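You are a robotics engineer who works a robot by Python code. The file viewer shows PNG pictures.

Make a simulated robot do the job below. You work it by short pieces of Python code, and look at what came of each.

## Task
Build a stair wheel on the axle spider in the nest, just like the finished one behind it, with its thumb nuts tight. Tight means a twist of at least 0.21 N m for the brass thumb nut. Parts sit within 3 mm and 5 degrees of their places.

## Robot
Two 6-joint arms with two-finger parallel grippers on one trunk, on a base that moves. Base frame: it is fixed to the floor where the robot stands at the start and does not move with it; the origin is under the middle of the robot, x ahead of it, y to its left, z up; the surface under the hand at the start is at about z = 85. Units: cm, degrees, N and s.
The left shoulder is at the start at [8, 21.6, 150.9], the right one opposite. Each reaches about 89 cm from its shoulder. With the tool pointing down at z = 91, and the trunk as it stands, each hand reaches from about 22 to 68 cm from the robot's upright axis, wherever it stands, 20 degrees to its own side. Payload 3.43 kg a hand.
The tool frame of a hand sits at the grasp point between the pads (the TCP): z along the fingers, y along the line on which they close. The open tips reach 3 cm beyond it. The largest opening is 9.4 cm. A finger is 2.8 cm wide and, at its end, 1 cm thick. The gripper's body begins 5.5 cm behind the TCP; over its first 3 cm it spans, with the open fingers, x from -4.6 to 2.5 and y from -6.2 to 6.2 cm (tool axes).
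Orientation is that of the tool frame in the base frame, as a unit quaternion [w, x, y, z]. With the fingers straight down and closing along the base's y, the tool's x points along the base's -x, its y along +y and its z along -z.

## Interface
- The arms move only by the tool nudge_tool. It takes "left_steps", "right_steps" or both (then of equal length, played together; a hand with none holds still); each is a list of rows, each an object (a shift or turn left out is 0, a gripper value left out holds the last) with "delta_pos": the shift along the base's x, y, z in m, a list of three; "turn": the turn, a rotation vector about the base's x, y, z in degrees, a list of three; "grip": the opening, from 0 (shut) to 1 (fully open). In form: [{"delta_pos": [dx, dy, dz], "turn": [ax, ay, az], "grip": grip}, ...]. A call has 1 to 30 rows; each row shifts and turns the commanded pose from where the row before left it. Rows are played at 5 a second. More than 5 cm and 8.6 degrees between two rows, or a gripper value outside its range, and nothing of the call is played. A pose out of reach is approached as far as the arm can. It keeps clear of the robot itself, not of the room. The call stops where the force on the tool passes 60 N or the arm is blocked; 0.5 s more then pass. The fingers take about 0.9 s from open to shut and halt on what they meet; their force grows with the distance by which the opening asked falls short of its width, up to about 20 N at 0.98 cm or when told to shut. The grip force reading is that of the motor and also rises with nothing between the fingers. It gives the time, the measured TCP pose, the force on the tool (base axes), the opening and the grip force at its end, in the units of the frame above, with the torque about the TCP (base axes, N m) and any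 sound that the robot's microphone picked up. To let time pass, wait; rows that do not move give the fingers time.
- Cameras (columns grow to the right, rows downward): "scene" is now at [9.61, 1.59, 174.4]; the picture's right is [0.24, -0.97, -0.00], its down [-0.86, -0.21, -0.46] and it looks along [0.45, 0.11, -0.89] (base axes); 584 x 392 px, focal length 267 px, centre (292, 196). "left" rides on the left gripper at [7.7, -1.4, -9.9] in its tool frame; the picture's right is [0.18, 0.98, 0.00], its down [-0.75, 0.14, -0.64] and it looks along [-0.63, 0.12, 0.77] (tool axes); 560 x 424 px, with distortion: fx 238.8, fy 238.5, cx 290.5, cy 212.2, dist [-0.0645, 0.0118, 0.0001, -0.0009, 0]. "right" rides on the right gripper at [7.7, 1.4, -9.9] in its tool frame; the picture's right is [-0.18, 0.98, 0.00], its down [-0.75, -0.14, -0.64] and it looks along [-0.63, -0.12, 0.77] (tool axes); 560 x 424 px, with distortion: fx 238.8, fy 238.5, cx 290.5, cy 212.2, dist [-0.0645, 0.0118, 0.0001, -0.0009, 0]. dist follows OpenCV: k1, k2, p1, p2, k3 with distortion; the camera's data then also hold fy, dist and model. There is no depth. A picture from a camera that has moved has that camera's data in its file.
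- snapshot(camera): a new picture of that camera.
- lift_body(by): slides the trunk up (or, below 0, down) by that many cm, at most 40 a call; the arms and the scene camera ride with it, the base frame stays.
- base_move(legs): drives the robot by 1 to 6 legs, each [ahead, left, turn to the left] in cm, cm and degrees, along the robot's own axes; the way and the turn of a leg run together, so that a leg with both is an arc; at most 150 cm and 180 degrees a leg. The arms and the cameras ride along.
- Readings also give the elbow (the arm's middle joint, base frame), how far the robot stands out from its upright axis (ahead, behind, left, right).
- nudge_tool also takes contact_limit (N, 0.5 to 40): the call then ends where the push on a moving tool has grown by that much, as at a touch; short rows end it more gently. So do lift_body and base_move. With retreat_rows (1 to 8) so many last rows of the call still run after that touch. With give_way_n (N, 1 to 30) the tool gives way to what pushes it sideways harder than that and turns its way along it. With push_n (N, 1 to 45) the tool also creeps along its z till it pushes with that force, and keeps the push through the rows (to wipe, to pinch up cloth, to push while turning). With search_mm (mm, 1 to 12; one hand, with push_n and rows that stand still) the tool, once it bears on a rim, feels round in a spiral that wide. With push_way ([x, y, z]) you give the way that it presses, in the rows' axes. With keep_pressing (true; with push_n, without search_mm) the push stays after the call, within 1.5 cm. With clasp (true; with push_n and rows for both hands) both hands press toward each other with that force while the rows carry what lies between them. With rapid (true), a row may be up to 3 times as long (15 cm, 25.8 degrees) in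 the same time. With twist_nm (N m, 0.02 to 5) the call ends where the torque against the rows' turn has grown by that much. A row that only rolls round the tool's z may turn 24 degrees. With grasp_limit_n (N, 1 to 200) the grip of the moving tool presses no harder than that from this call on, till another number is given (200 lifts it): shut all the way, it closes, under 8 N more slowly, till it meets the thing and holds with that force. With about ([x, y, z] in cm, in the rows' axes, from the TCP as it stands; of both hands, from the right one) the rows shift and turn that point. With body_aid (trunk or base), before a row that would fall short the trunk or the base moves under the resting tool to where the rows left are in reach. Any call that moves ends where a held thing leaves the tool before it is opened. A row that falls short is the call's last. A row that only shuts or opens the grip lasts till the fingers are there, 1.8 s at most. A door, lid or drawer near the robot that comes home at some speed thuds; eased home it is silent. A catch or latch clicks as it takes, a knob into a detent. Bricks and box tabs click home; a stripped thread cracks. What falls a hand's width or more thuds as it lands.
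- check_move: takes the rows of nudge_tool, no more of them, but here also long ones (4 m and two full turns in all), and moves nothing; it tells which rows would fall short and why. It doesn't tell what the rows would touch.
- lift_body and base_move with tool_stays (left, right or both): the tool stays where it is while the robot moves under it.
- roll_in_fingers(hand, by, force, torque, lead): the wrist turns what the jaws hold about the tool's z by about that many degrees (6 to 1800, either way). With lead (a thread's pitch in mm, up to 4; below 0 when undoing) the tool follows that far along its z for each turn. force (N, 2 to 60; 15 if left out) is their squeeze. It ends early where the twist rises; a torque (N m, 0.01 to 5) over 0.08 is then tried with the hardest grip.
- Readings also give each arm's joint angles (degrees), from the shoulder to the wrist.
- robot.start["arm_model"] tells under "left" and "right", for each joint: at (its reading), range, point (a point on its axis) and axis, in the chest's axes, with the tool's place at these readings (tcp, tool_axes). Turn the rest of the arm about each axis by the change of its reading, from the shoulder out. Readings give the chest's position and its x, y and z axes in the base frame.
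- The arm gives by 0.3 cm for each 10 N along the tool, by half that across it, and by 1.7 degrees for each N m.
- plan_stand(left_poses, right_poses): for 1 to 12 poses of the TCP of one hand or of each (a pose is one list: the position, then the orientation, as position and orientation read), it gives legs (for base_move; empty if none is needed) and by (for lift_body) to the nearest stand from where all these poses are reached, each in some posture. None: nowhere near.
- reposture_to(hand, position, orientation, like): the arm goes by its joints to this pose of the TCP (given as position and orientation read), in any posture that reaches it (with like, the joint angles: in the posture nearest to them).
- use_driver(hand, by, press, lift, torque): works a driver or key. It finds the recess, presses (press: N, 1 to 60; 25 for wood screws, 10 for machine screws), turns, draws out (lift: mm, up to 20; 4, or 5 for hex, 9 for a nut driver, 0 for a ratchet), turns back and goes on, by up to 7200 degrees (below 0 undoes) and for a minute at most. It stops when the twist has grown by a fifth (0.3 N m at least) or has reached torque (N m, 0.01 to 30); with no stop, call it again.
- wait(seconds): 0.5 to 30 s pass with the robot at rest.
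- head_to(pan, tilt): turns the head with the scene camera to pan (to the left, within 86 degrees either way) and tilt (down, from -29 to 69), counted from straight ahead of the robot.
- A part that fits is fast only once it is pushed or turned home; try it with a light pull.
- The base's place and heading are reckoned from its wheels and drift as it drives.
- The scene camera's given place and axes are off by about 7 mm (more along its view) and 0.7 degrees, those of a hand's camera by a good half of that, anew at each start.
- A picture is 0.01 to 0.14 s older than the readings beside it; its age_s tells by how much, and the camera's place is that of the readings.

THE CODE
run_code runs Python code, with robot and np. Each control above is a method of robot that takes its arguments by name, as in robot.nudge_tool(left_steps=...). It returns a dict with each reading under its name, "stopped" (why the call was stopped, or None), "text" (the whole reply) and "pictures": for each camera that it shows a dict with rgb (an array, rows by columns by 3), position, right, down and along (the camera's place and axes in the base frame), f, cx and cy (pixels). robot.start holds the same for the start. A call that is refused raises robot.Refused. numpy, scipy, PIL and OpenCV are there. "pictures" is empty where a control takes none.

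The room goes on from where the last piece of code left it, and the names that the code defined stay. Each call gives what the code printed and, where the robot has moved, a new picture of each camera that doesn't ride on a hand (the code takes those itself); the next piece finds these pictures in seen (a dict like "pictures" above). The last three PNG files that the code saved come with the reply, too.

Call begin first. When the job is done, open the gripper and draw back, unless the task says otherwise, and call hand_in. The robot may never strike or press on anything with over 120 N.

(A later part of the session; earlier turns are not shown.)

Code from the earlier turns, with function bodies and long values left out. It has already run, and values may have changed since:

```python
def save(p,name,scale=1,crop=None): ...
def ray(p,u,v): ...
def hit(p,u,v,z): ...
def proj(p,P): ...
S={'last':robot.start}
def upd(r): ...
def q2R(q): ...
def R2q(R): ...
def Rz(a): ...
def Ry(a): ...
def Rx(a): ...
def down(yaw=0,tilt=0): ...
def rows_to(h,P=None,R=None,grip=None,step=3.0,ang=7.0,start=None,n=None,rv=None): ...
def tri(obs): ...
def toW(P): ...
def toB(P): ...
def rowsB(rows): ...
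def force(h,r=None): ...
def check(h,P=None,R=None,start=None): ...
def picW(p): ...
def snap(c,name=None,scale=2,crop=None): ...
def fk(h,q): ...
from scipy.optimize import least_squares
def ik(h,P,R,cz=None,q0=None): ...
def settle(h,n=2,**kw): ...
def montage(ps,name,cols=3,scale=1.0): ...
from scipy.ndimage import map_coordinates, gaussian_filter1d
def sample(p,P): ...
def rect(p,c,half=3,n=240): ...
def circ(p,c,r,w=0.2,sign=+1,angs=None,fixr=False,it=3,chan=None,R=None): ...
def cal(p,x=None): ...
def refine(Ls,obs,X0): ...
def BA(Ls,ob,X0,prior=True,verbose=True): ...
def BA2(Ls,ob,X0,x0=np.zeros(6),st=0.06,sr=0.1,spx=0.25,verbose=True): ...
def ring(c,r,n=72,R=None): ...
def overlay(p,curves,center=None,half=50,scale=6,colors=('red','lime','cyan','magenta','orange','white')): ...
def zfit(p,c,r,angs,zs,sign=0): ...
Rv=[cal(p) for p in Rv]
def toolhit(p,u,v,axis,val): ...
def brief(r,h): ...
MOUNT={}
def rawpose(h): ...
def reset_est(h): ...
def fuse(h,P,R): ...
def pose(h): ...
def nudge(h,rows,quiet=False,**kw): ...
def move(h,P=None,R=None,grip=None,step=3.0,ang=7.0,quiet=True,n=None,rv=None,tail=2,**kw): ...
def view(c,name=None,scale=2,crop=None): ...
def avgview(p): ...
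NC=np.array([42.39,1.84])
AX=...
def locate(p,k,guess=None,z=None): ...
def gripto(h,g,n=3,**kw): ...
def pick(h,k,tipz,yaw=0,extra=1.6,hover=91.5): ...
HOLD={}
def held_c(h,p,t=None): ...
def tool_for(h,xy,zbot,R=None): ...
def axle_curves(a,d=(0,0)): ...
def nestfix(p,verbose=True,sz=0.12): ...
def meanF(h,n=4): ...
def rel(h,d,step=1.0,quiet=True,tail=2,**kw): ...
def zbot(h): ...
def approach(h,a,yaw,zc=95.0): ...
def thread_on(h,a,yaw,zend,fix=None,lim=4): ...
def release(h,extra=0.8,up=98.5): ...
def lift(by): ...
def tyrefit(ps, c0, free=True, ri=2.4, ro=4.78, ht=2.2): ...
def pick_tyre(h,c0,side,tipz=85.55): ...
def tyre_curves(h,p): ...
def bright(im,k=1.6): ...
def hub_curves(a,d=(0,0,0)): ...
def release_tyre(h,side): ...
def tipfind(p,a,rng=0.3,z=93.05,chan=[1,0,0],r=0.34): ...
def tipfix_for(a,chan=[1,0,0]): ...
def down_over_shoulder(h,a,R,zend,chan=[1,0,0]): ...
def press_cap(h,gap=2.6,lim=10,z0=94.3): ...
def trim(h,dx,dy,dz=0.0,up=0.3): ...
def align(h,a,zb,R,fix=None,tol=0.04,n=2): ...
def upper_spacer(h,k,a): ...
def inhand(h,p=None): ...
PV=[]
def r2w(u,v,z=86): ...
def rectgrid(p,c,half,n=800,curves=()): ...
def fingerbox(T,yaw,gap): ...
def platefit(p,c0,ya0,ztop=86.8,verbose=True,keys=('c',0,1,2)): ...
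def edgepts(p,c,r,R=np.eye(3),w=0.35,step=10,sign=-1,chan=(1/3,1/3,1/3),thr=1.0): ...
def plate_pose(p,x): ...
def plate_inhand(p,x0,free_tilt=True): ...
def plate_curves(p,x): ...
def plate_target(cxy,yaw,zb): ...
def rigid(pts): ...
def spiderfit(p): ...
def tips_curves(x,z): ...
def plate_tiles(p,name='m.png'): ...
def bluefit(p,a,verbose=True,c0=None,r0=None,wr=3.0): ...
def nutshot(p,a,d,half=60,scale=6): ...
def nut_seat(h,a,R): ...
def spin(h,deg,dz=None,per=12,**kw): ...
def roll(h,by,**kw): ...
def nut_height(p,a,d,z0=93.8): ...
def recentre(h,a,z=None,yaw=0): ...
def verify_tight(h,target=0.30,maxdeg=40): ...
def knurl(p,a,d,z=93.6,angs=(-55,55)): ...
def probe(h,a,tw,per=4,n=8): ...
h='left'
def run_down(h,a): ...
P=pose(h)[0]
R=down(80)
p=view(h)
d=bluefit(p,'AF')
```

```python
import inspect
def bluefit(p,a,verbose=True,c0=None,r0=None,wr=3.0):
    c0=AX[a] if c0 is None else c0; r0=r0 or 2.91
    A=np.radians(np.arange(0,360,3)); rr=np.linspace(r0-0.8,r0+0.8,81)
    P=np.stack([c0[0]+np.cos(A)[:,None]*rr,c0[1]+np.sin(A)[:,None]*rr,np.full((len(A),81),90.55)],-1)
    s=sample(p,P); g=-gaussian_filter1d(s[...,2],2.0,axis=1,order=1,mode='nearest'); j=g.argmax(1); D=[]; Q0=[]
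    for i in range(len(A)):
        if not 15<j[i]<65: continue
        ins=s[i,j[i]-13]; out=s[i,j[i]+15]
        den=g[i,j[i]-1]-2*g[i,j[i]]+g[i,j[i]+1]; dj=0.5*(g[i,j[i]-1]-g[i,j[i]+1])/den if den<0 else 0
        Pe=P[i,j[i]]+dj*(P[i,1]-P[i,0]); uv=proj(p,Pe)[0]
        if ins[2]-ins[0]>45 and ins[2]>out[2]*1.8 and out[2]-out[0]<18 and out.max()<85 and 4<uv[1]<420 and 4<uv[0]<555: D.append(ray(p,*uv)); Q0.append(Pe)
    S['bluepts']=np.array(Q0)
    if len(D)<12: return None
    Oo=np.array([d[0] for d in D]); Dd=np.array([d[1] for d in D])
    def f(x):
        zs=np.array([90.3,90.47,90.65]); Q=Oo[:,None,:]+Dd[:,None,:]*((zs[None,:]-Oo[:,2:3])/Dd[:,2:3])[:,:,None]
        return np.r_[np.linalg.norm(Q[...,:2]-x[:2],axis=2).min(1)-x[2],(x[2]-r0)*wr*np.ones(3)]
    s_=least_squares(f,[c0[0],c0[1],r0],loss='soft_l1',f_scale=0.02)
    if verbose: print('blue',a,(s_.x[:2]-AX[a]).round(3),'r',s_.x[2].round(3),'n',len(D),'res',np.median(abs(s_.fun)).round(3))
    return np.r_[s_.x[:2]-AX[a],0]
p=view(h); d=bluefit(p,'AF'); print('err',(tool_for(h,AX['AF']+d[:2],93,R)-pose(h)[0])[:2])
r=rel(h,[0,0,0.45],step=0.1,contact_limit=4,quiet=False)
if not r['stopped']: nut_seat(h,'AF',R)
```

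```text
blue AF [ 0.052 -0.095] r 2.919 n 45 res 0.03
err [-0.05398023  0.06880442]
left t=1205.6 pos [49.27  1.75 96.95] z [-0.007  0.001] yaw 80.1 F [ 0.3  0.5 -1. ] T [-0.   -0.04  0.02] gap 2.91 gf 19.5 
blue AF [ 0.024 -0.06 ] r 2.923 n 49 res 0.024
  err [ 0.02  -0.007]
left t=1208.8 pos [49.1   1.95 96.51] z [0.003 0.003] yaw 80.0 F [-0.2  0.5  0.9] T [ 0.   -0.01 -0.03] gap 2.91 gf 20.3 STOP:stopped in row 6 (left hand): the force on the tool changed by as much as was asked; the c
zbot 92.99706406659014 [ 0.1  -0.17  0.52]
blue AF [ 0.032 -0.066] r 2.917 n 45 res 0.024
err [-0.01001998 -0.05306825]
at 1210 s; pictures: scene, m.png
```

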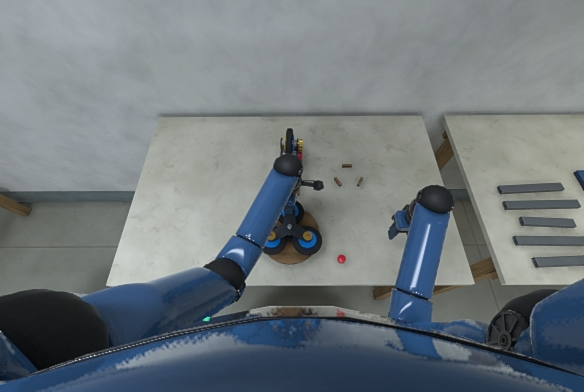

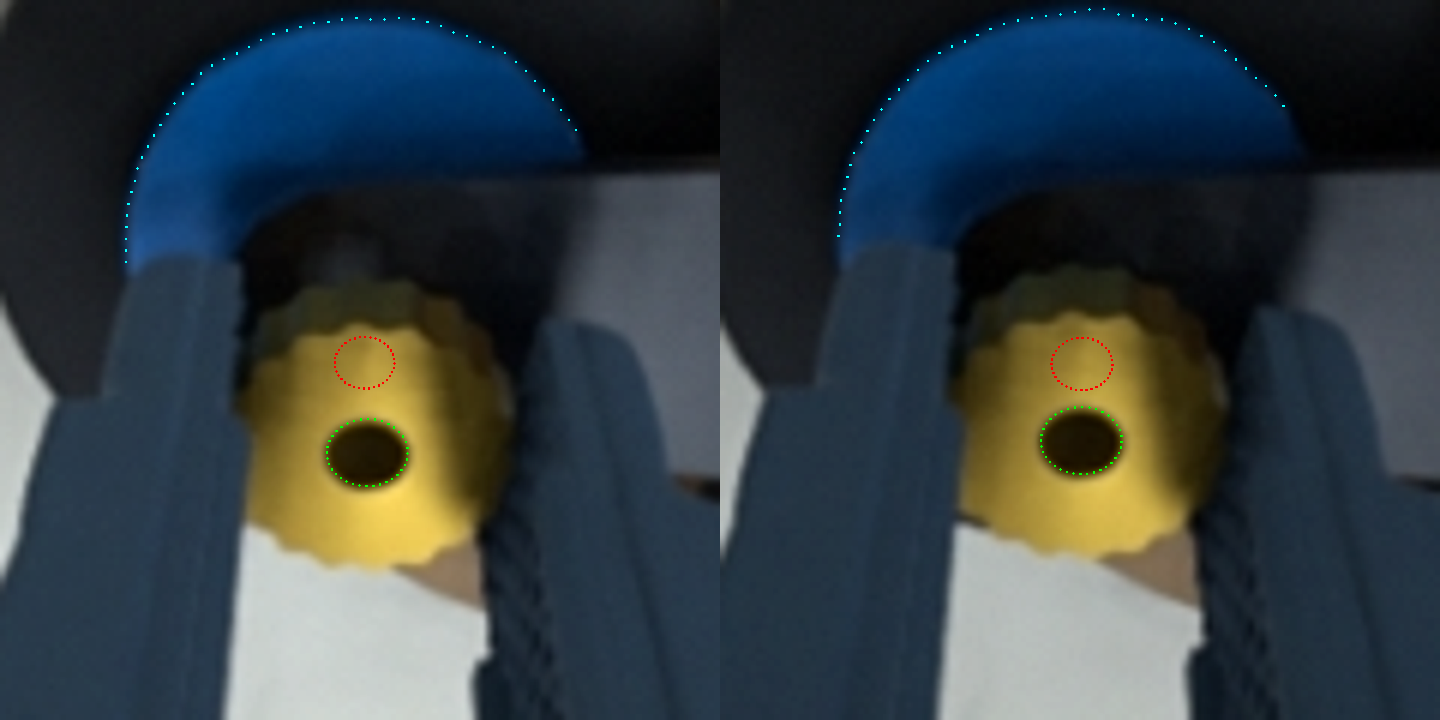

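```python
rel(h,[0,0,0.6],step=0.2)
u=(Rz(80)@[1,0,0])[:2]
move(h,tool_for(h,AX['AF']+2.0*u,93.5,R),R,step=0.8,tail=5); p=view(h); d=bluefit(p,'AF')
c,r_,e=circ(p,np.r_[AX['AF'],92.95],0.40,w=0.2,sign=-1,angs=np.arange(80-110,80+111,8),fixr=True); print('tip',c[:2]-AX['AF'],e)
c2,r2,e2=circ(p,np.r_[NC,93.15],0.75,w=0.25,sign=0); print('post',c2,r2,e2)
overlay(p,[ring(np.r_[AX['AF']+d[:2],93.0],.33,36),ring(c,.4,36),ring(c-[0,0,.72],.4,36)],half=20,scale=16).point(lambda v:min(255,int(v*2.2))).save('l.png'); save(p,'l2.png',2)
```

```text
blue AF [ 0.009 -0.107] r 2.911 n 65 res 0.016
tip [-0.00597769 -0.17706596] 0.01630906823703056
post [42.23174634  1.87315596 93.15      ] 0.6493562292712607 0.046215749387094815
at 1212 s; pictures: scene, l.png, l2.png
```

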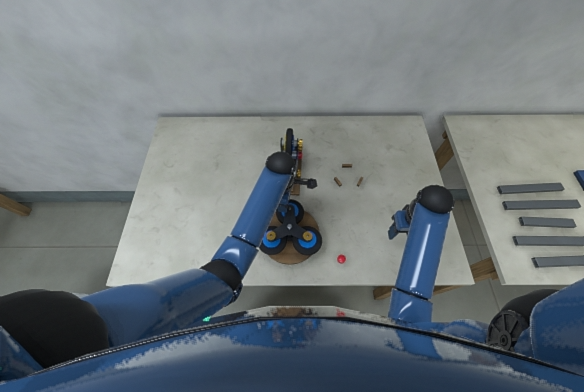

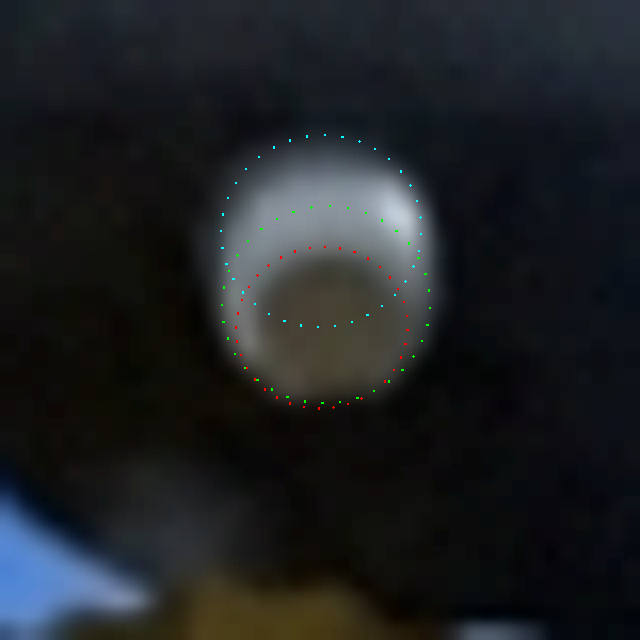

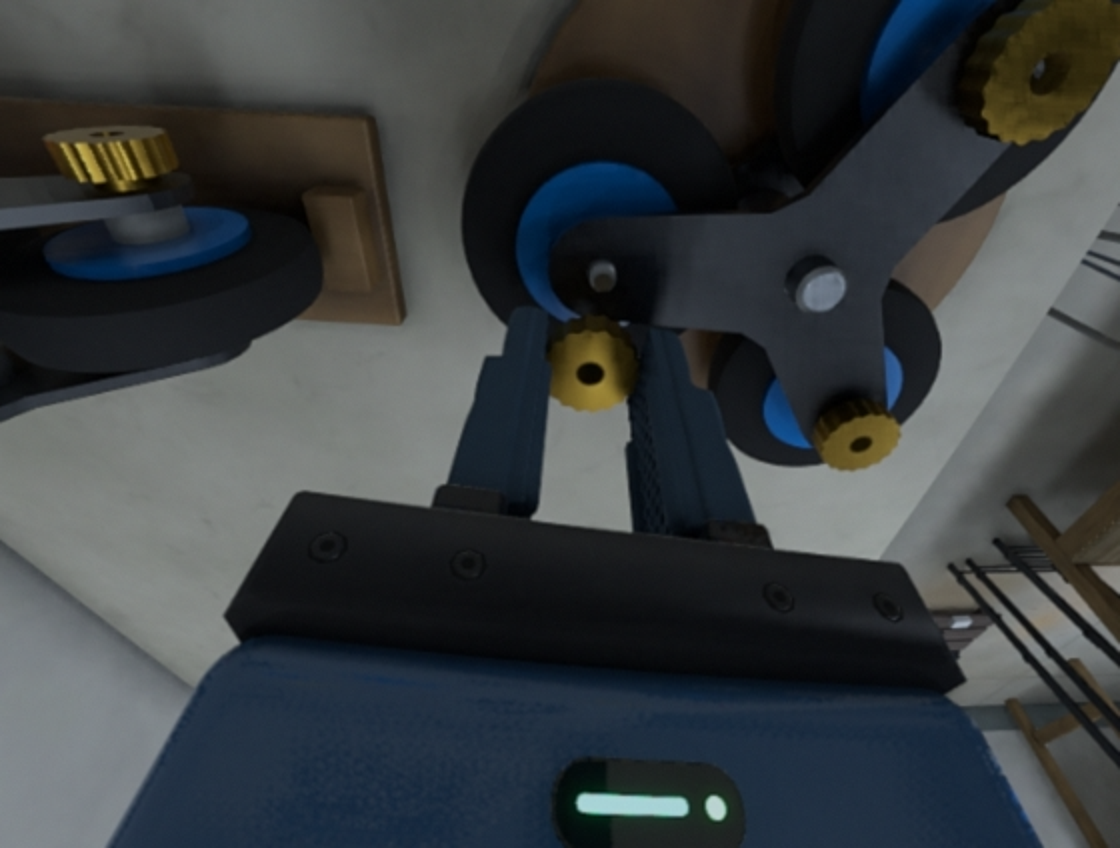

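```python
AX['AF']=AX['AF']+[-0.02,-0.115]
move(h,tool_for(h,AX['AF'],93.4,R),R,step=0.5,tail=5)
prev=np.zeros(2)
for off in [(0,0),(-0.06,0),(0,-0.07),(0.06,0),(0,0.07)]:
    if off!=(0,0): trim(h,*(np.array(off)-prev),dz=0.4,up=0.5); prev=np.array(off)
    r=rel(h,[0,0,92.4-zbot(h)],step=0.08,contact_limit=3.5); F=meanF(h)
    p=view(h); d=bluefit(p,'AF'); print(off,'zbot',zbot(h).round(2),F.round(2),'err',(tool_for(h,AX['AF']+d[:2],93,R)-pose(h)[0])[:2].round(3))
    if zbot(h)<92.85: break
nutshot(p,'AF',d).save('l.png')
```

```text
left t=1216.9 pos [49.18  1.77 96.22] z [0.003 0.003] yaw 80.0 F [ 0.  -0.5 -0.8] T [-0.03  0.01  0.02] gap 2.9 gf 20.1 STOP:stopped in row 9 (left hand): the force on the tool changed by as much as was asked; the c
blue AF [0.109 0.088] r 2.918 n 47 res 0.023
(0, 0) zbot 92.73 [-0.41 -0.21 -0.59] err [0.028 0.078]
at 1218 s; pictures: scene, l.png
```

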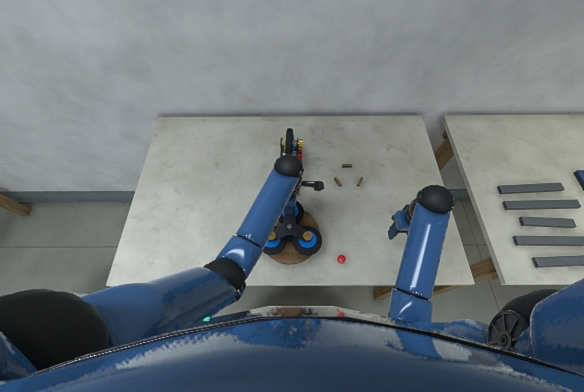

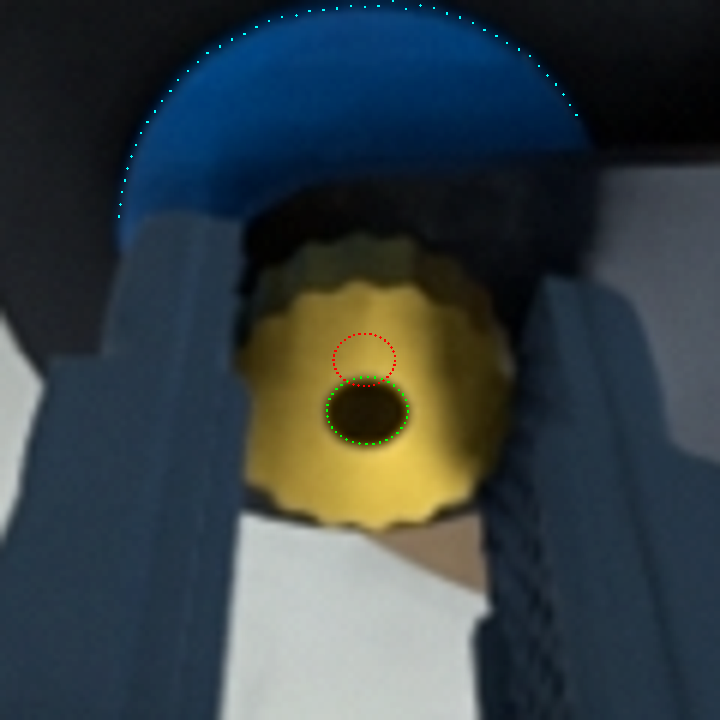

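```python
def recentre_nut(h,ztop,z=None,yaw=0):
    P=pose(h)[0]; z=P[2] if z is None else z
    move(h,[P[0],P[1],z],down(yaw),tail=3)
    p=view(h); c,r_,e=circ(p,np.r_[p['tp'][:2],ztop],0.41,w=0.3,chan=[.5,.5,0],it=4)
    err=c[:2]-p['tp'][:2]-(p['tR']@[0,{'right':0.026,'left':0.005}[h],0])[:2]; print('nut',c.round(2),round(r_,2),round(e,3),'err',err.round(2))
    if 0.04<np.linalg.norm(err)<0.4 and e<0.03: trim(h,*err)
    return p,np.r_[c[:2]-AX['AF'],0]
r=spin(h,160,dz=-0.15,twist_nm=0.1); print(meanF(h).round(2)); assert not r['stopped']
gripto(h,3.9/9.4); spin(h,-80,dz=0,quiet=True)
p,d=recentre_nut(h,94.07)
r=roll(h,720,force=15,torque=0.3,lead=1.25)
p,d=recentre_nut(h,93.85)
if not r['stopped']:
    r=roll(h,1080,force=15,torque=0.3,lead=1.25)
    p,d=recentre_nut(h,93.63,z=95.65)
print('knurl',knurl(p,'AF',d)[0][18]); save(p,'l.png',2)
```

```text
left t=1221.2 pos [49.23  1.77 96.08] z [0. 0.] yaw -80.2 F [-0.5  0.3  1.8] T [-0.    0.01  0.04] gap 2.9 gf 20.2 
[-0.69  0.75  3.04]
nut [49.24  1.8  94.07] 0.42 0.006 err [ 0.12 -0.06]
left t=1275.1 pos [49.24  1.75 95.84] z [-0.009  0.011] yaw 0.0 F [ 0.2 -0.4 -0.7] T [0.   0.02 0.01] gap 4.48 gf 0.2 
   >> {'fingers rolled': 720.0, 'strokes': 6}
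   None
nut [49.26  1.78 93.85] 0.42 0.006 err [0.06 0.01]
left t=1347.6 pos [49.22  1.85 95.52] z [0. 0.] yaw -52.1 F [-0.7 -0.3 -0.6] T [ 0.03 -0.01  0.  ] gap 4.44 gf 0.0 STOP:the twist at the wrist rose to the torque asked for
   >> {'fingers rolled': 944.0, 'strokes': 8}
   the twist at the wrist rose to the torque asked for
nut [49.26  1.83 93.63] 0.42 0.006 err [0.03 0.01]
knurl (4.47, -6.8)
at 1350 s; pictures: scene, l.png
```

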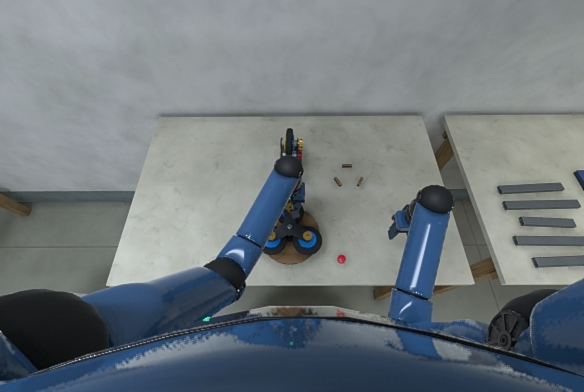

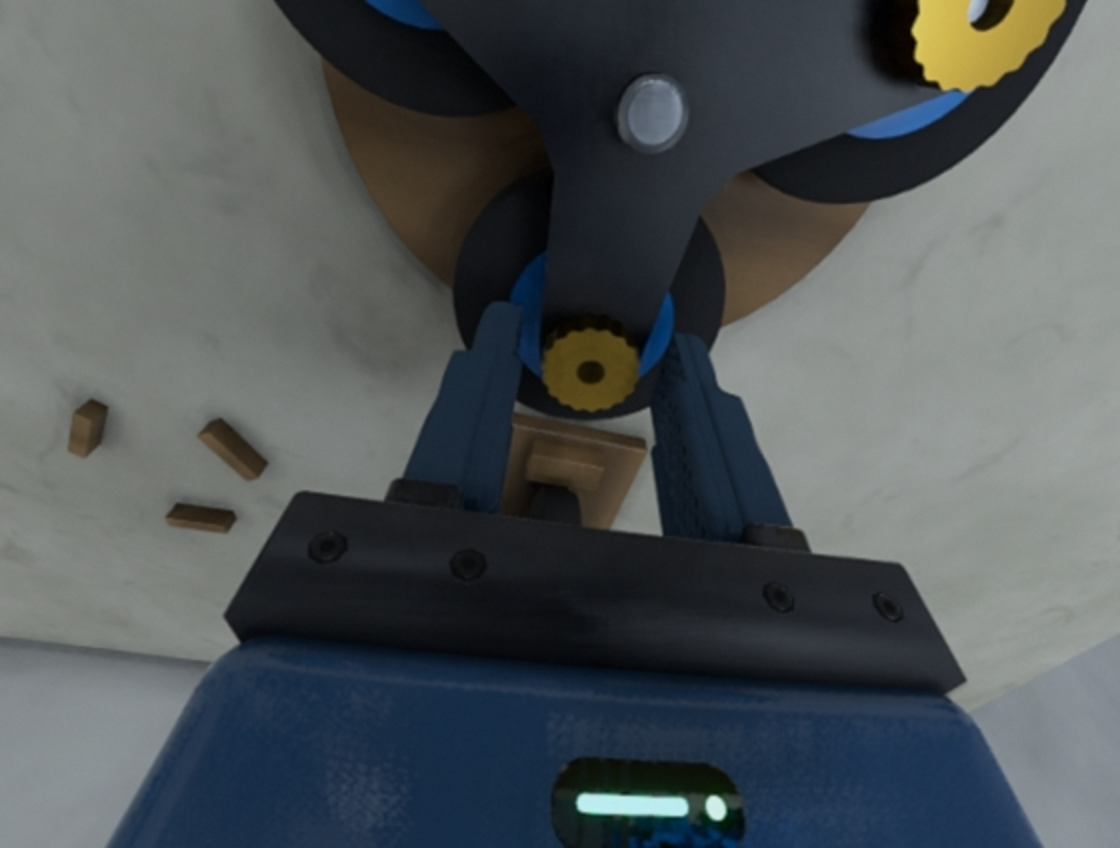

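```python
for i in range(2):
    r=roll(h,60,force=20,torque=0.33,lead=1.25)
    p,d=recentre_nut(h,93.63,z=95.65); print('knurl',knurl(p,'AF',d)[0][18])
P=pose(h)[0]; move(h,[P[0],P[1],99.5],down(0),step=1.5)
move(h,[44,34,99.5])
h='right'
move(h,[37,-18,95],down(0),grip=0.55,tail=3); q1=view(h)
move(h,[33.4,-17.5,91],down(0),tail=3); q2=view(h)
move(h,[33,-23,90.5],down(80),tail=3); q3=view(h)
g=np.array([33.5,-15.8,85.0])
montage([overlay(q,[ring(g,1.5),ring(g+[0,0,1.5],1.5)],half=45,scale=6) for q in (q1,q2,q3)],'m.png')
```

```text
left t=1362.3 pos [49.19  1.74 95.78] z [-0.    -0.002] yaw -37.1 F [-0.9 -0.1  0.5] T [ 0.02  0.03 -0.03] gap 4.44 gf 0.1 STOP:the twist at the wrist rose to the torque asked for
   >> {'fingers rolled': 22.0, 'strokes': 2}
   the twist at the wrist rose to the torque asked for
nut [49.26  1.87 93.63] 0.42 0.006 err [0.05 0.  ]
knurl (4.23, -2.0)
left t=1376.5 pos [49.41  1.84 95.55] z [-0.002  0.   ] yaw -14.9 F [-0.2  0.9  0.1] T [-0.02 -0.05  0.02] gap 4.44 gf 0.0 STOP:the twist at the wrist rose to the torque asked for
   >> {'fingers rolled': 11.0, 'strokes': 2}
   the twist at the wrist rose to the torque asked for
nut [49.2   1.81 93.63] 0.42 0.006 err [-0.18 -0.02]
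knurl (4.74, -7.0)
at 1389 s; pictures: scene, m.png
```

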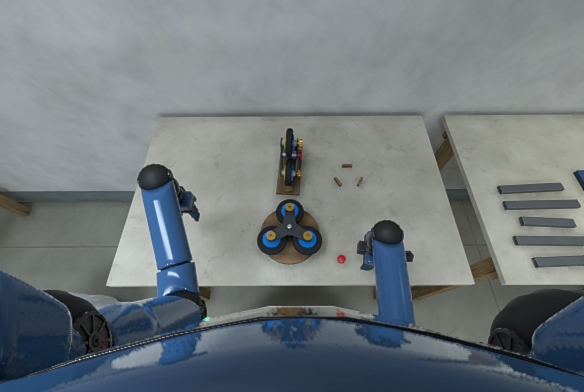

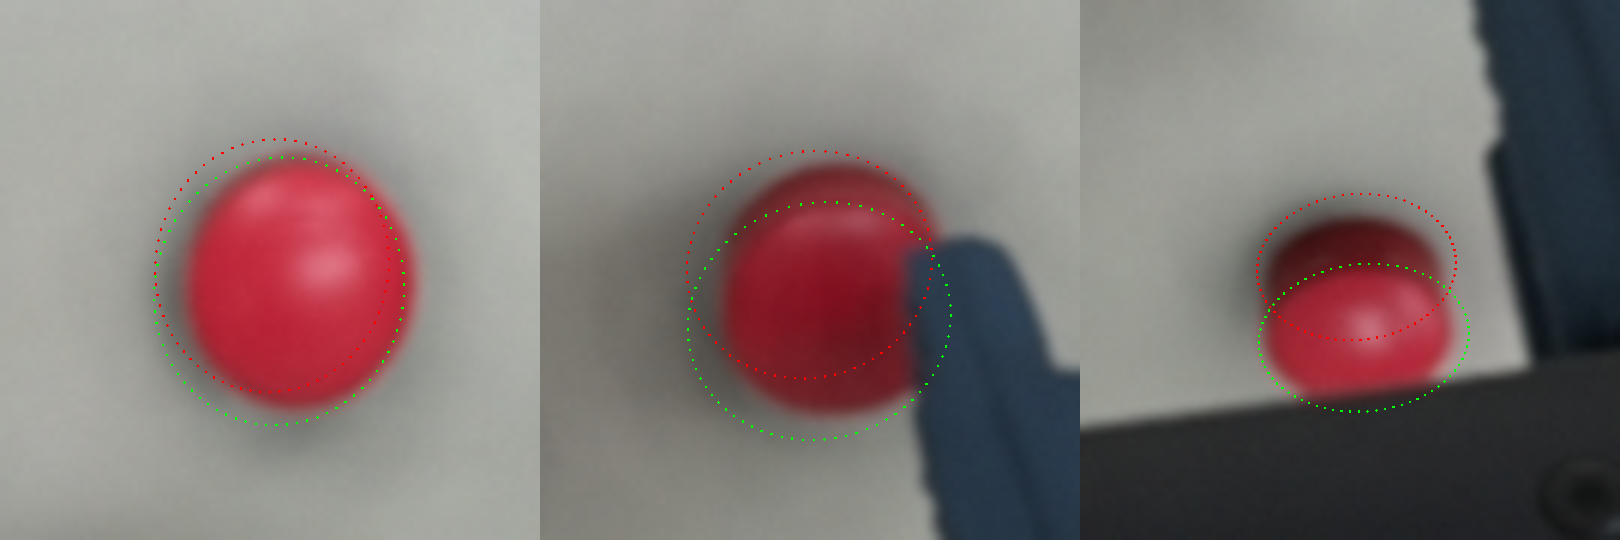

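```python
def redfit(ps,c0,zb=85.0,free=True,r0=1.35,h0=1.2):
    D=[]
    for p in ps:
        A=np.radians(np.arange(0,360,5)); rr=np.linspace(0.6,2.4,91)
        P=np.stack([c0[0]+np.cos(A)[:,None]*rr,c0[1]+np.sin(A)[:,None]*rr,np.full((len(A),91),zb+0.6)],-1)
        s=sample(p,P); g=gaussian_filter1d(s[...,1],2.0,axis=1,order=1,mode='nearest'); red=s[...,0]-s[...,1]
        for i in range(len(A)):
            jr=np.where(red[i]>0.5*max(red[i,:15].mean(),30))[0]
            if len(jr)==0: continue
            j0=jr.max()
            if j0>75: continue
            w=slice(max(j0-8,1),j0+10); j=w.start+g[i,w].argmax(); out=s[i,min(j+14,90)]
            if out[1]>70 and abs(out[2]-out[0])<15 and g[i,j]>1: D.append(ray(p,*proj(p,P[i,j])[0]))
    Oo=np.array([d[0] for d in D]); Dd=np.array([d[1] for d in D])
    def f(x):
        r,hh=(x[2],x[3]) if free else (r0,h0)
        zs=np.linspace(zb,zb+hh,6); Q=Oo[:,None,:]+Dd[:,None,:]*((zs[None,:]-Oo[:,2:3])/Dd[:,2:3])[:,:,None]
        return np.linalg.norm(Q[...,:2]-x[:2],axis=2).min(1)-r
    s=least_squares(f,[c0[0],c0[1],r0,h0][:4 if free else 2],loss='soft_l1',f_scale=0.02)
    print('red',s.x.round(3),len(D),np.median(abs(s.fun)).round(3)); return s.x
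xr=redfit([q1,q2,q3],[33.5,-15.55]); RC=dict(r0=xr[2],h0=xr[3])
move(h,[33.5,-17,92],down(0),grip=4.4/9.4); move(h,[xr[0],xr[1],88.3],down(0),step=0.8,tail=3,contact_limit=5)
p=view(h); x1=redfit([p],xr[:2],free=False,**RC); print(p['tp'])
if np.linalg.norm(x1-p['tp'][:2])>0.05: trim(h,*(x1-p['tp'][:2]))
r=gripto(h,0); brief(r,h); p=view(h); x2=redfit([p],x1,free=False,**RC); bot=p['tp'][2]-85
t=p['tR'].T@(np.r_[x2,85]-p['tp']); print(t)
HOLD[h]={'k':'red','t':np.array([t[0],0.026,bot]),'top':bot,'bot':bot}
rel(h,[0,0,4],tail=3); p2=view(h)
montage([overlay(q,[ring(held_c(h,q),xr[2]),ring(held_c(h,q)+[0,0,xr[3]],xr[2])],half=45,scale=8) for q in (p,p2)],'m.png',cols=2)
```

```text
red [ 33.607 -15.513   1.378   1.025] 174 0.018
red [ 33.559 -15.565] 34 0.015
[ 33.54615679 -15.56558278  88.37127929]
right t=1396.1 pos [ 33.53 -15.55  88.44] z [-0.002 -0.002] yaw -0.1 F [-0.4  0.5  1.3] T [ 0.04 -0.02 -0.01] gap 2.68 gf 19.6 
red [ 33.515 -15.518] 22 0.007
[0.03933081 0.0186208  3.39708308]
at 1398 s; pictures: scene, m.png
```

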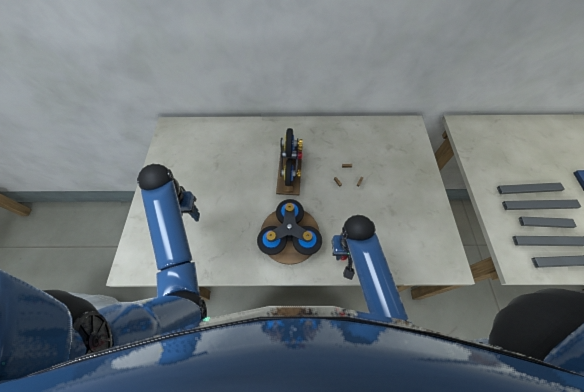

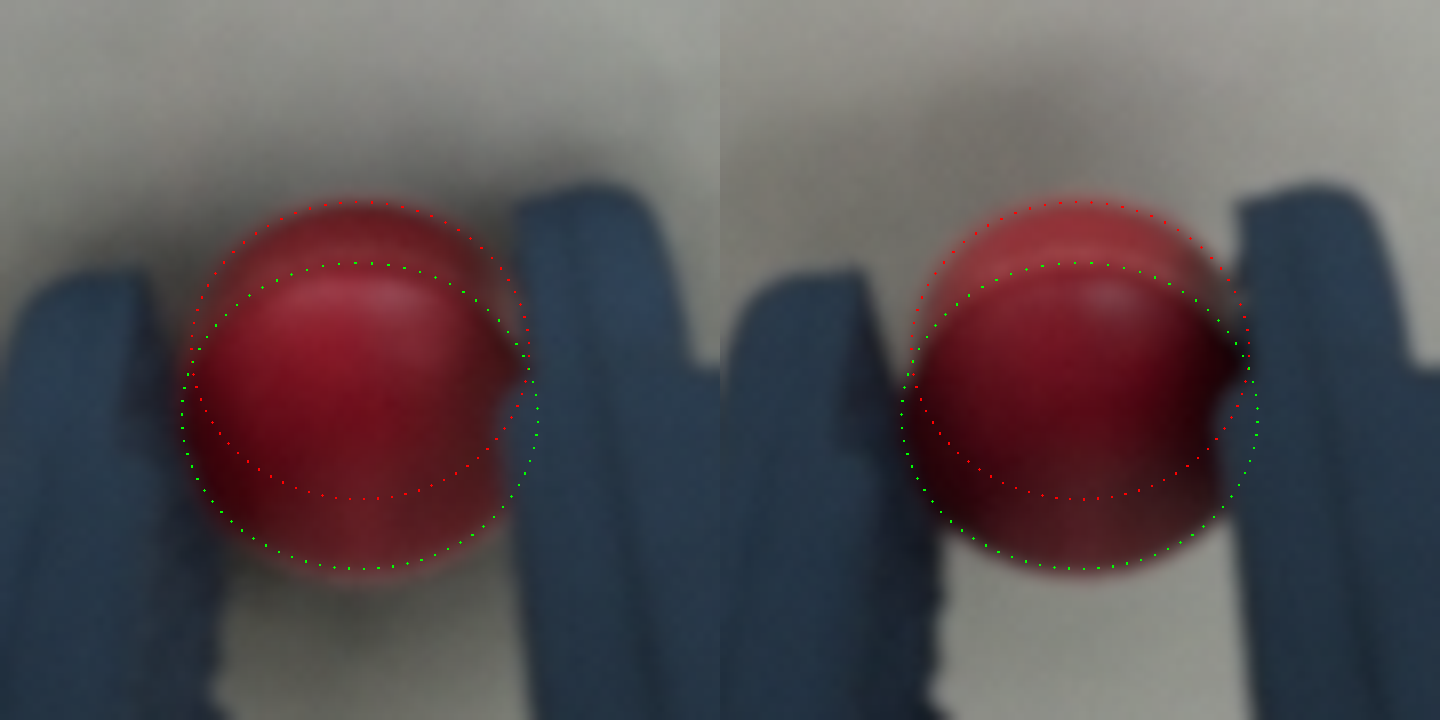

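```python
R=down(0); move(h,[33.5,-15.5,99.5])
move(h,tool_for(h,NC+[2.6,0.1],96,R),R); move(h,tool_for(h,NC+[2.6,0.1],93.7,R),R,tail=5); p=view(h)
def nuts_fix(p):
    out={}
    for a in('AR','AL'):
        g=np.r_[AX[a],93.6]; uv=proj(p,g)[0]
        if 10<uv[1]<250 and 10<uv[0]<550:
            c,r_,e=circ(p,g,0.41,w=0.3,chan=[.5,.5,0],it=4); print(a,c.round(3),round(r_,3),round(e,3))
            if e<0.04: out[a]=c[:2]
    return out
cp,r_,e=circ(p,np.r_[NC+[0,0.1],93.0],0.78,w=0.3,sign=-1,it=4); print('post',cp,r_,e); nf=nuts_fix(p)
overlay(p,[ring(cp,r_,36),ring(cp+[0,0,0.1],0.65,36),ring(cp-[0,0,0.78],0.8,36)],half=30,scale=14).save('l.png'); save(p,'l2.png',2)
```

```text
post [42.33263354  1.89213561 93.        ] 0.7330374445229907 0.0577115541629662
AR [38.898 -3.897 93.6  ] 0.407 0.012
AL [38.98   7.864 93.6  ] 0.419 0.009
at 1402 s; pictures: scene, l.png, l2.png
```

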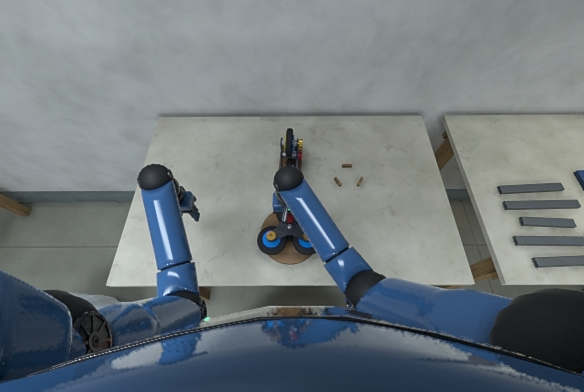

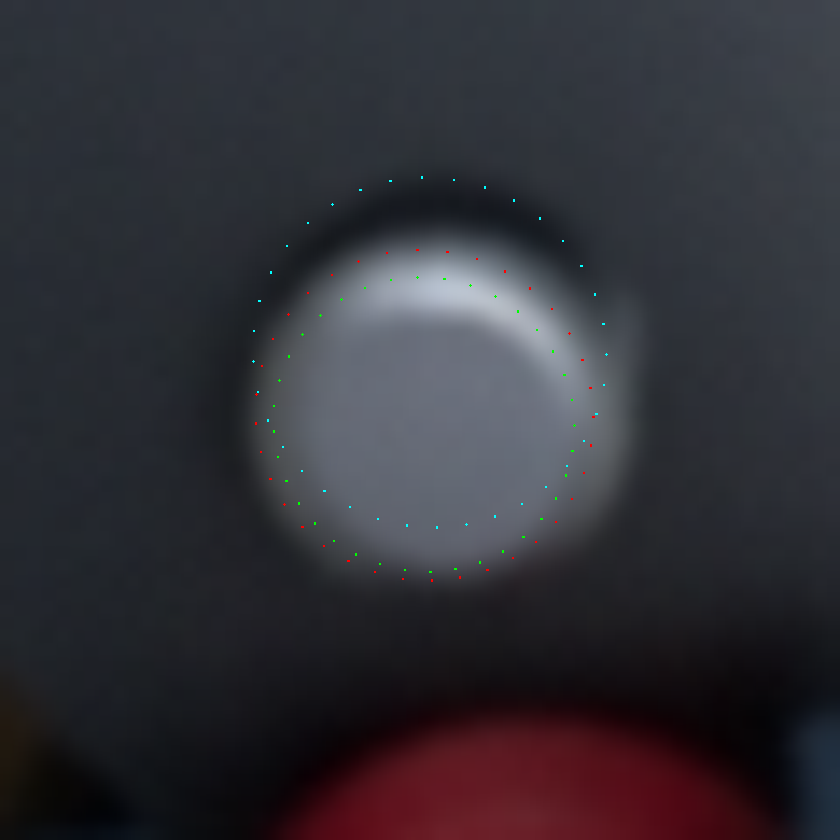

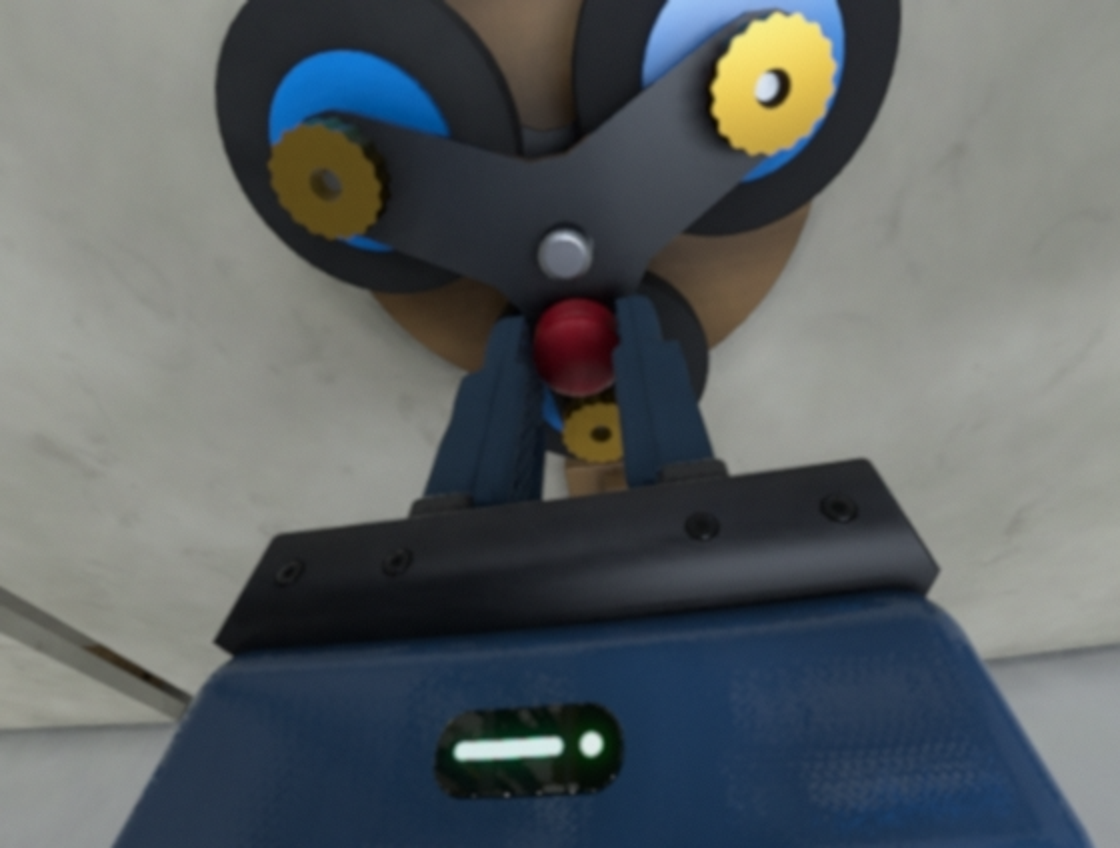

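```python
def centre_fix(p):
    nf=nuts_fix(p)
    if len(nf)<2: return None
    v=nf['AL']-nf['AR']; v/=np.linalg.norm(v); c=(nf['AL']+nf['AR'])/2+3.42*np.array([v[1],-v[0]])
    return np.r_[c-AX['C'],0]
AX['C']=np.array([42.37,1.96])
move(h,tool_for(h,AX['C'],93.55,R),R,step=0.8,tail=4)
p,d=align(h,'C',93.55,R,centre_fix,n=3,tol=0.035)
r=rel(h,[0,0,92.0-zbot(h)],step=0.08,contact_limit=5,quiet=False); print('zbot',zbot(h),meanF(h).round(2))
p=view(h); d=centre_fix(p); print((tool_for(h,AX['C']+d[:2],93,R)-pose(h)[0])[:2]); save(p,'l.png',2)
```

```text
AR [38.91  -3.874 93.6  ] 0.409 0.012
AL [38.981  7.889 93.6  ] 0.415 0.008
  err [-0.026 -0.01 ]
right t=1409.0 pos [42.52  1.77 95.85] z [ 0.002 -0.002] yaw -0.1 F [-0.6  0.1  0.5] T [ 0.    0.03 -0.02] gap 2.68 gf 20.1 STOP:stopped in row 19 (right hand): the force on the tool changed by as much as was asked; the
zbot 92.45280308684046 [-0.19 -0.14  1.1 ]
AR [39.003 -4.013 93.6  ] 0.41 0.011
AL [39.083  7.784 93.6  ] 0.416 0.008
[-0.00626576 -0.01000749]
at 1410 s; pictures: scene, l.png
```

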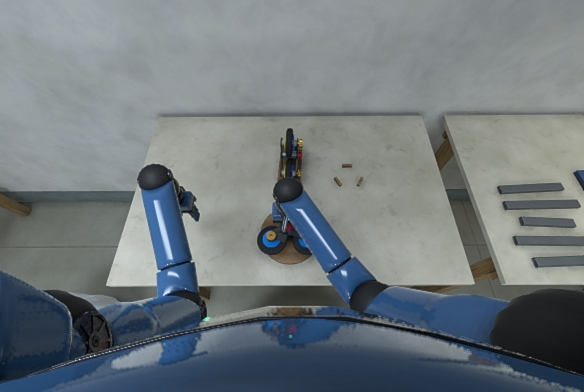

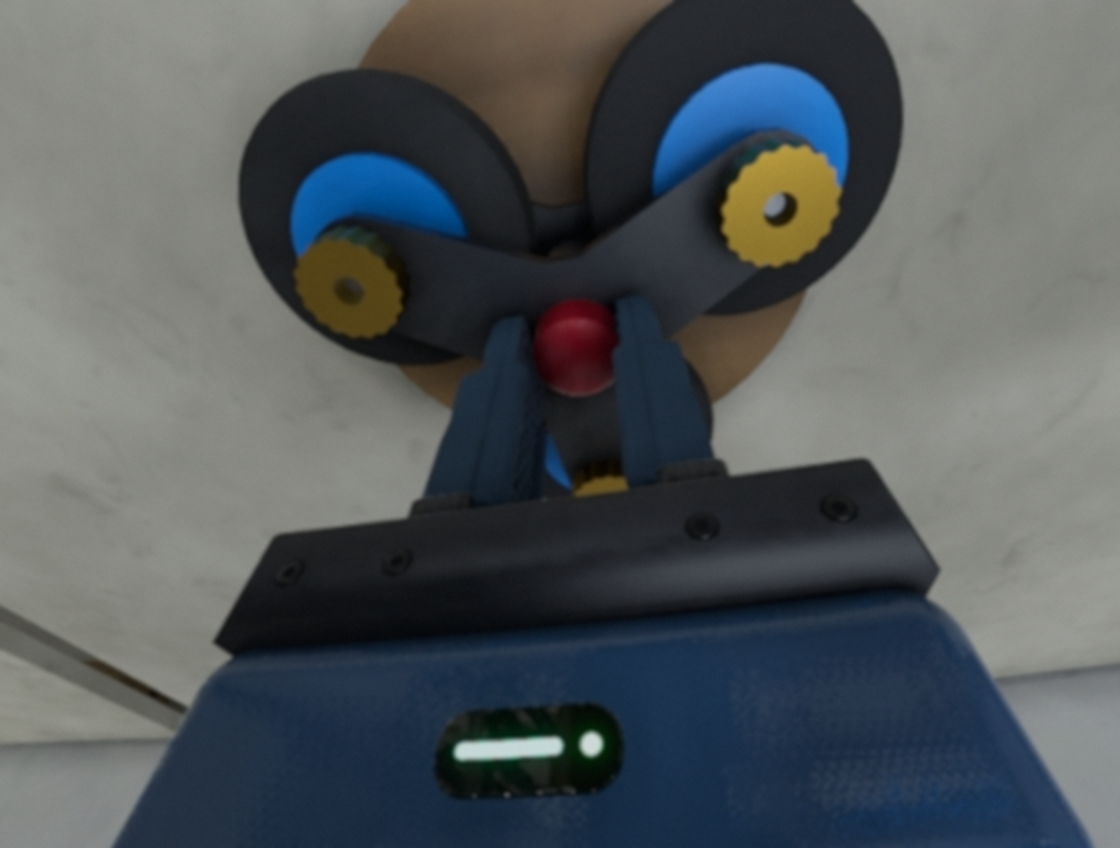

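```python
gripto(h,3.8/9.4); P=pose(h)[0]; C_=AX['C']+d[:2]
move(h,[C_[0],C_[1],97.8],step=1); gripto(h,0,n=4)
r=move(h,[C_[0],C_[1],96.0],step=0.1,contact_limit=2,quiet=False); print('first touch, tips at',pose(h)[0][2]-3)
heard=r.get('heard')
for lim in (12,20):
    r=rel(h,[0,0,-1.2],step=0.08,contact_limit=lim,quiet=False); print(lim,'tips at',pose(h)[0][2]-3)
    heard=heard or r.get('heard')
    if heard: break
move(h,[C_[0],C_[1],99.5],step=1.5); p=view(h); save(p,'l.png',2)
```

```text
right t=1416.4 pos [42.36  2.01 97.04] z [-0.001  0.008] yaw -0.1 F [-0.1 -0.3  1.7] T [-0.    0.02 -0.01] gap 0.0 gf 15.9 STOP:stopped in row 9 (right hand): the force on the tool changed by as much as was asked; the 
first touch, tips at 94.04
right t=1418.5 pos [42.41  2.02 97.04] z [0.001 0.008] yaw -0.1 F [ 1.  -0.6  2.1] T [ 0.02 -0.03  0.01] gap 0.0 gf 15.9 STOP:stopped in row 8 (right hand): the force on the tool changed by as much as was asked; the 
12 tips at 94.04
right t=1421.5 pos [42.52  1.93 97.05] z [-0.001  0.008] yaw -0.1 F [1.2 0.3 1.5] T [-0.01 -0.08  0.01] gap 0.0 gf 16.2 STOP:stopped in row 13 (right hand): the force on the tool changed by as much as was asked; the
20 tips at 94.05
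at 1422 s; pictures: scene, l.png
```

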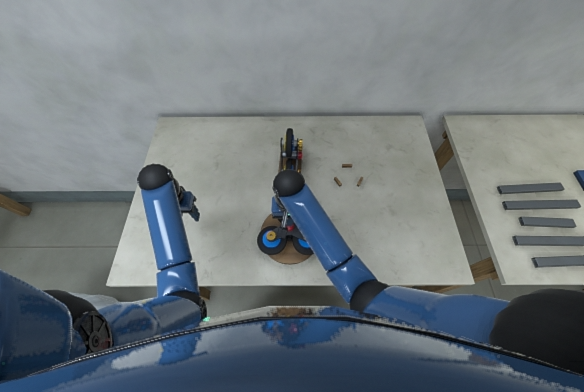

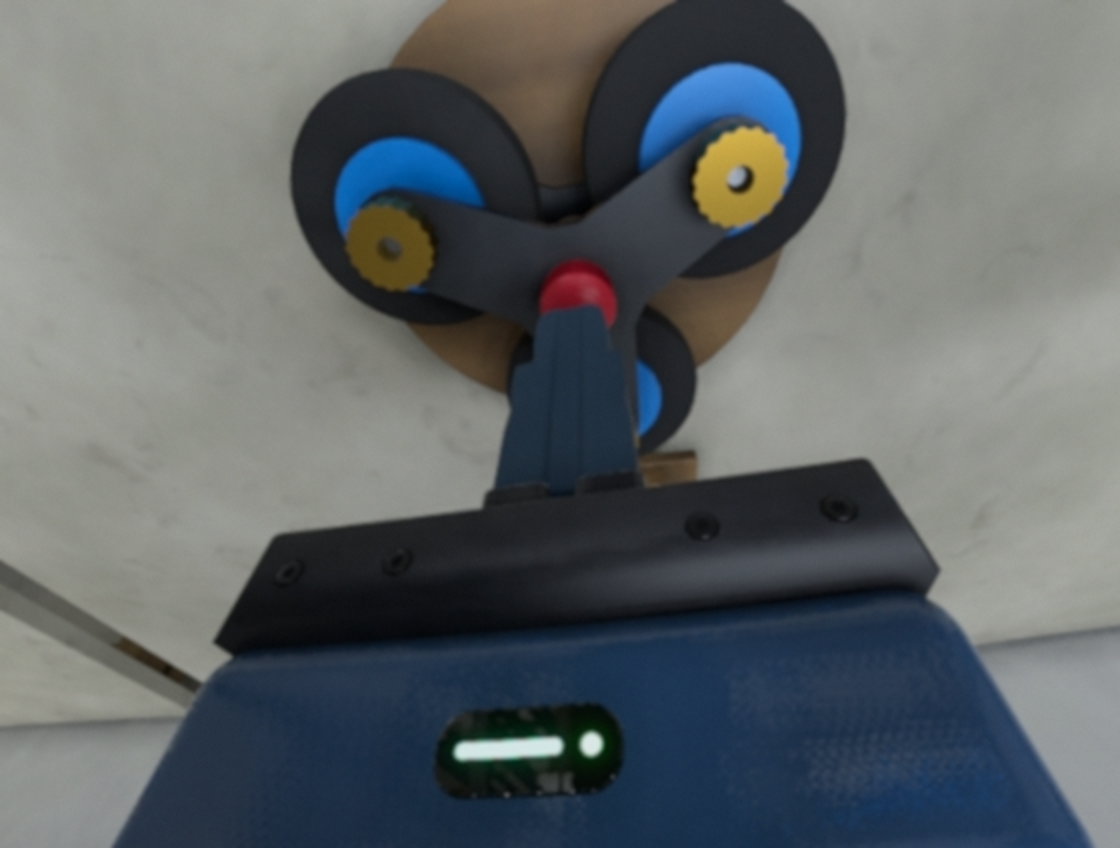

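```python
gripto(h,3.9/9.4); move(h,[C_[0]-0.02,C_[1]+0.03,95.85],down(0),step=0.8,tail=3,contact_limit=4)
p=view(h); d=centre_fix(p); err=(tool_for(h,AX['C']+d[:2],93,R)-pose(h)[0])[:2]; print(err)
if np.linalg.norm(err)>0.04: trim(h,*err)
gripto(h,0,n=4); print(meanF(h).round(2)); pa=view(h)
r=rel(h,[0,0,0.4],step=0.08,contact_limit=4,quiet=False); print(meanF(h).round(2)); pb=view(h)
montage([overlay(q,[ring(held_c(h,q),xr[2])],half=45,scale=8) for q in (pa,pb)],'m.png',cols=2)
```

```text
AR [38.961 -3.948 93.6  ] 0.41 0.011
AL [39.067  7.869 93.6  ] 0.417 0.01
[0.10310976 0.09113066]
[ 0.04 -0.34  0.78]
right t=1431.8 pos [42.47  1.99 95.88] z [-0.003 -0.008] yaw 0.2 F [-2.7 -0.4  0. ] T [-0.1  -0.    0.01] gap 2.69 gf 19.9 STOP:stopped in row 4 (right hand): the force on the tool changed by as much as was asked; the 
[-0.89  0.07  0.76]
at 1433 s; pictures: scene, m.png
```

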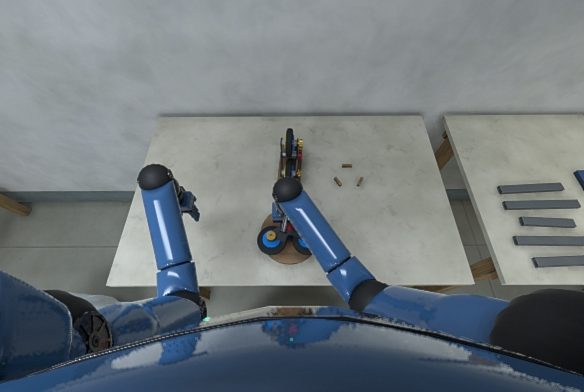

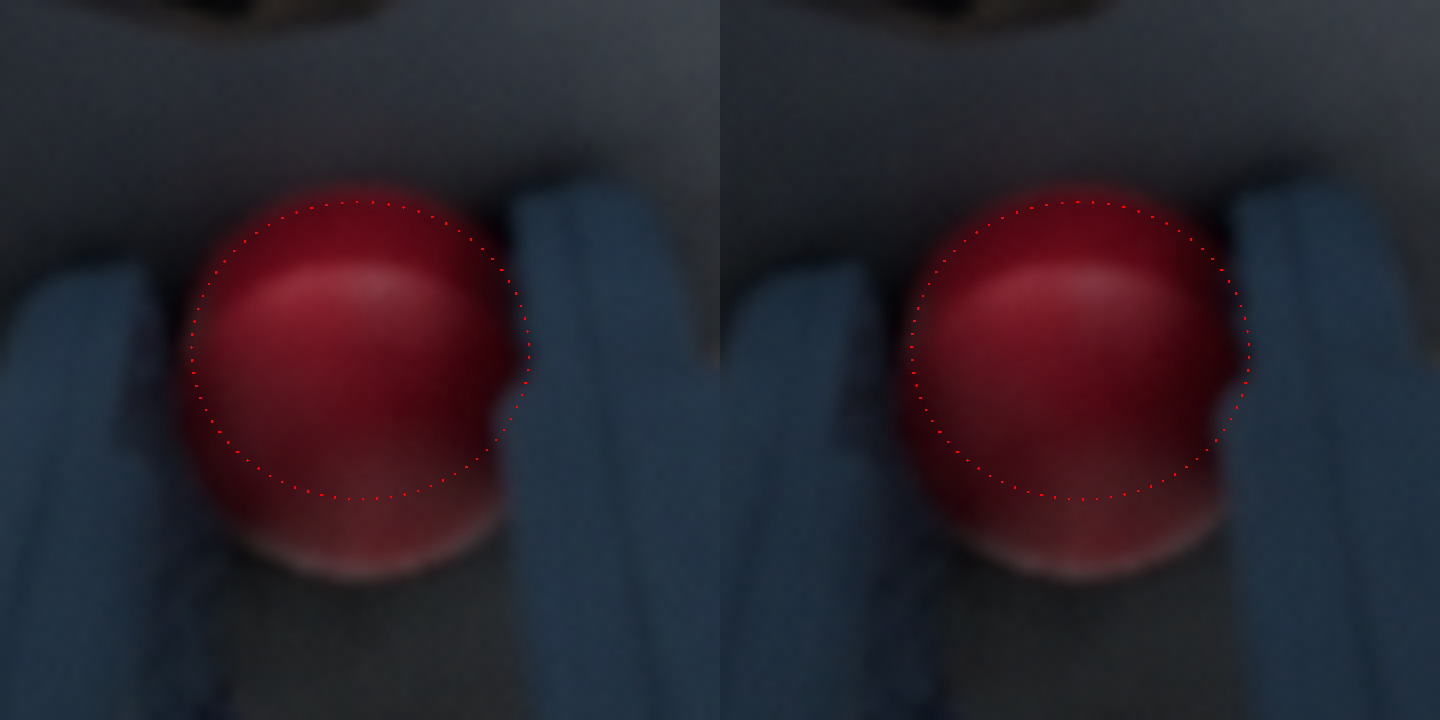

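```python
gripto(h,6/9.4); P=pose(h)[0]; move(h,[P[0],P[1],101],down(0),step=1.5)
for P_,R_ in [([58,-1,104],down(0,55)),([42.4,-3,98],down(88,65))]:
    print(ik('right',P_,R_), ik('right',P_,R_,q0=[10,20,0,80,80,-90,0]))
print(check('right',[50,-3,106],down(0,50)))
pcam=lambda P,R:(np.array(P)+R@MOUNT['right'][0]).round(1)
print(pcam([58,-1,104],down(0,55)),pcam([42.4,-3,98],down(88,65)))
# the model's cap and nuts from earlier views
montage([PV[0],PV[5],Rv[8]],'m.png')
```

```text
(np.True_, array([-32.,   5.,   0.,  93., -33., -52.,  41.]), 0.0) (np.True_, array([-32.,   5.,   0.,  93., -33., -52.,  41.]), 0.0)
(np.True_, array([  0.,  -2.,   0.,  84.,  65., -85., -96.]), 0.0) (np.True_, array([  0.,  -2.,   0.,  84.,  65., -85., -96.]), 0.0)
every row is in reach
[ 45.5   0.5 103.4] [ 40.5 -15.2  95.2]
at 1436 s; pictures: scene, m.png
```

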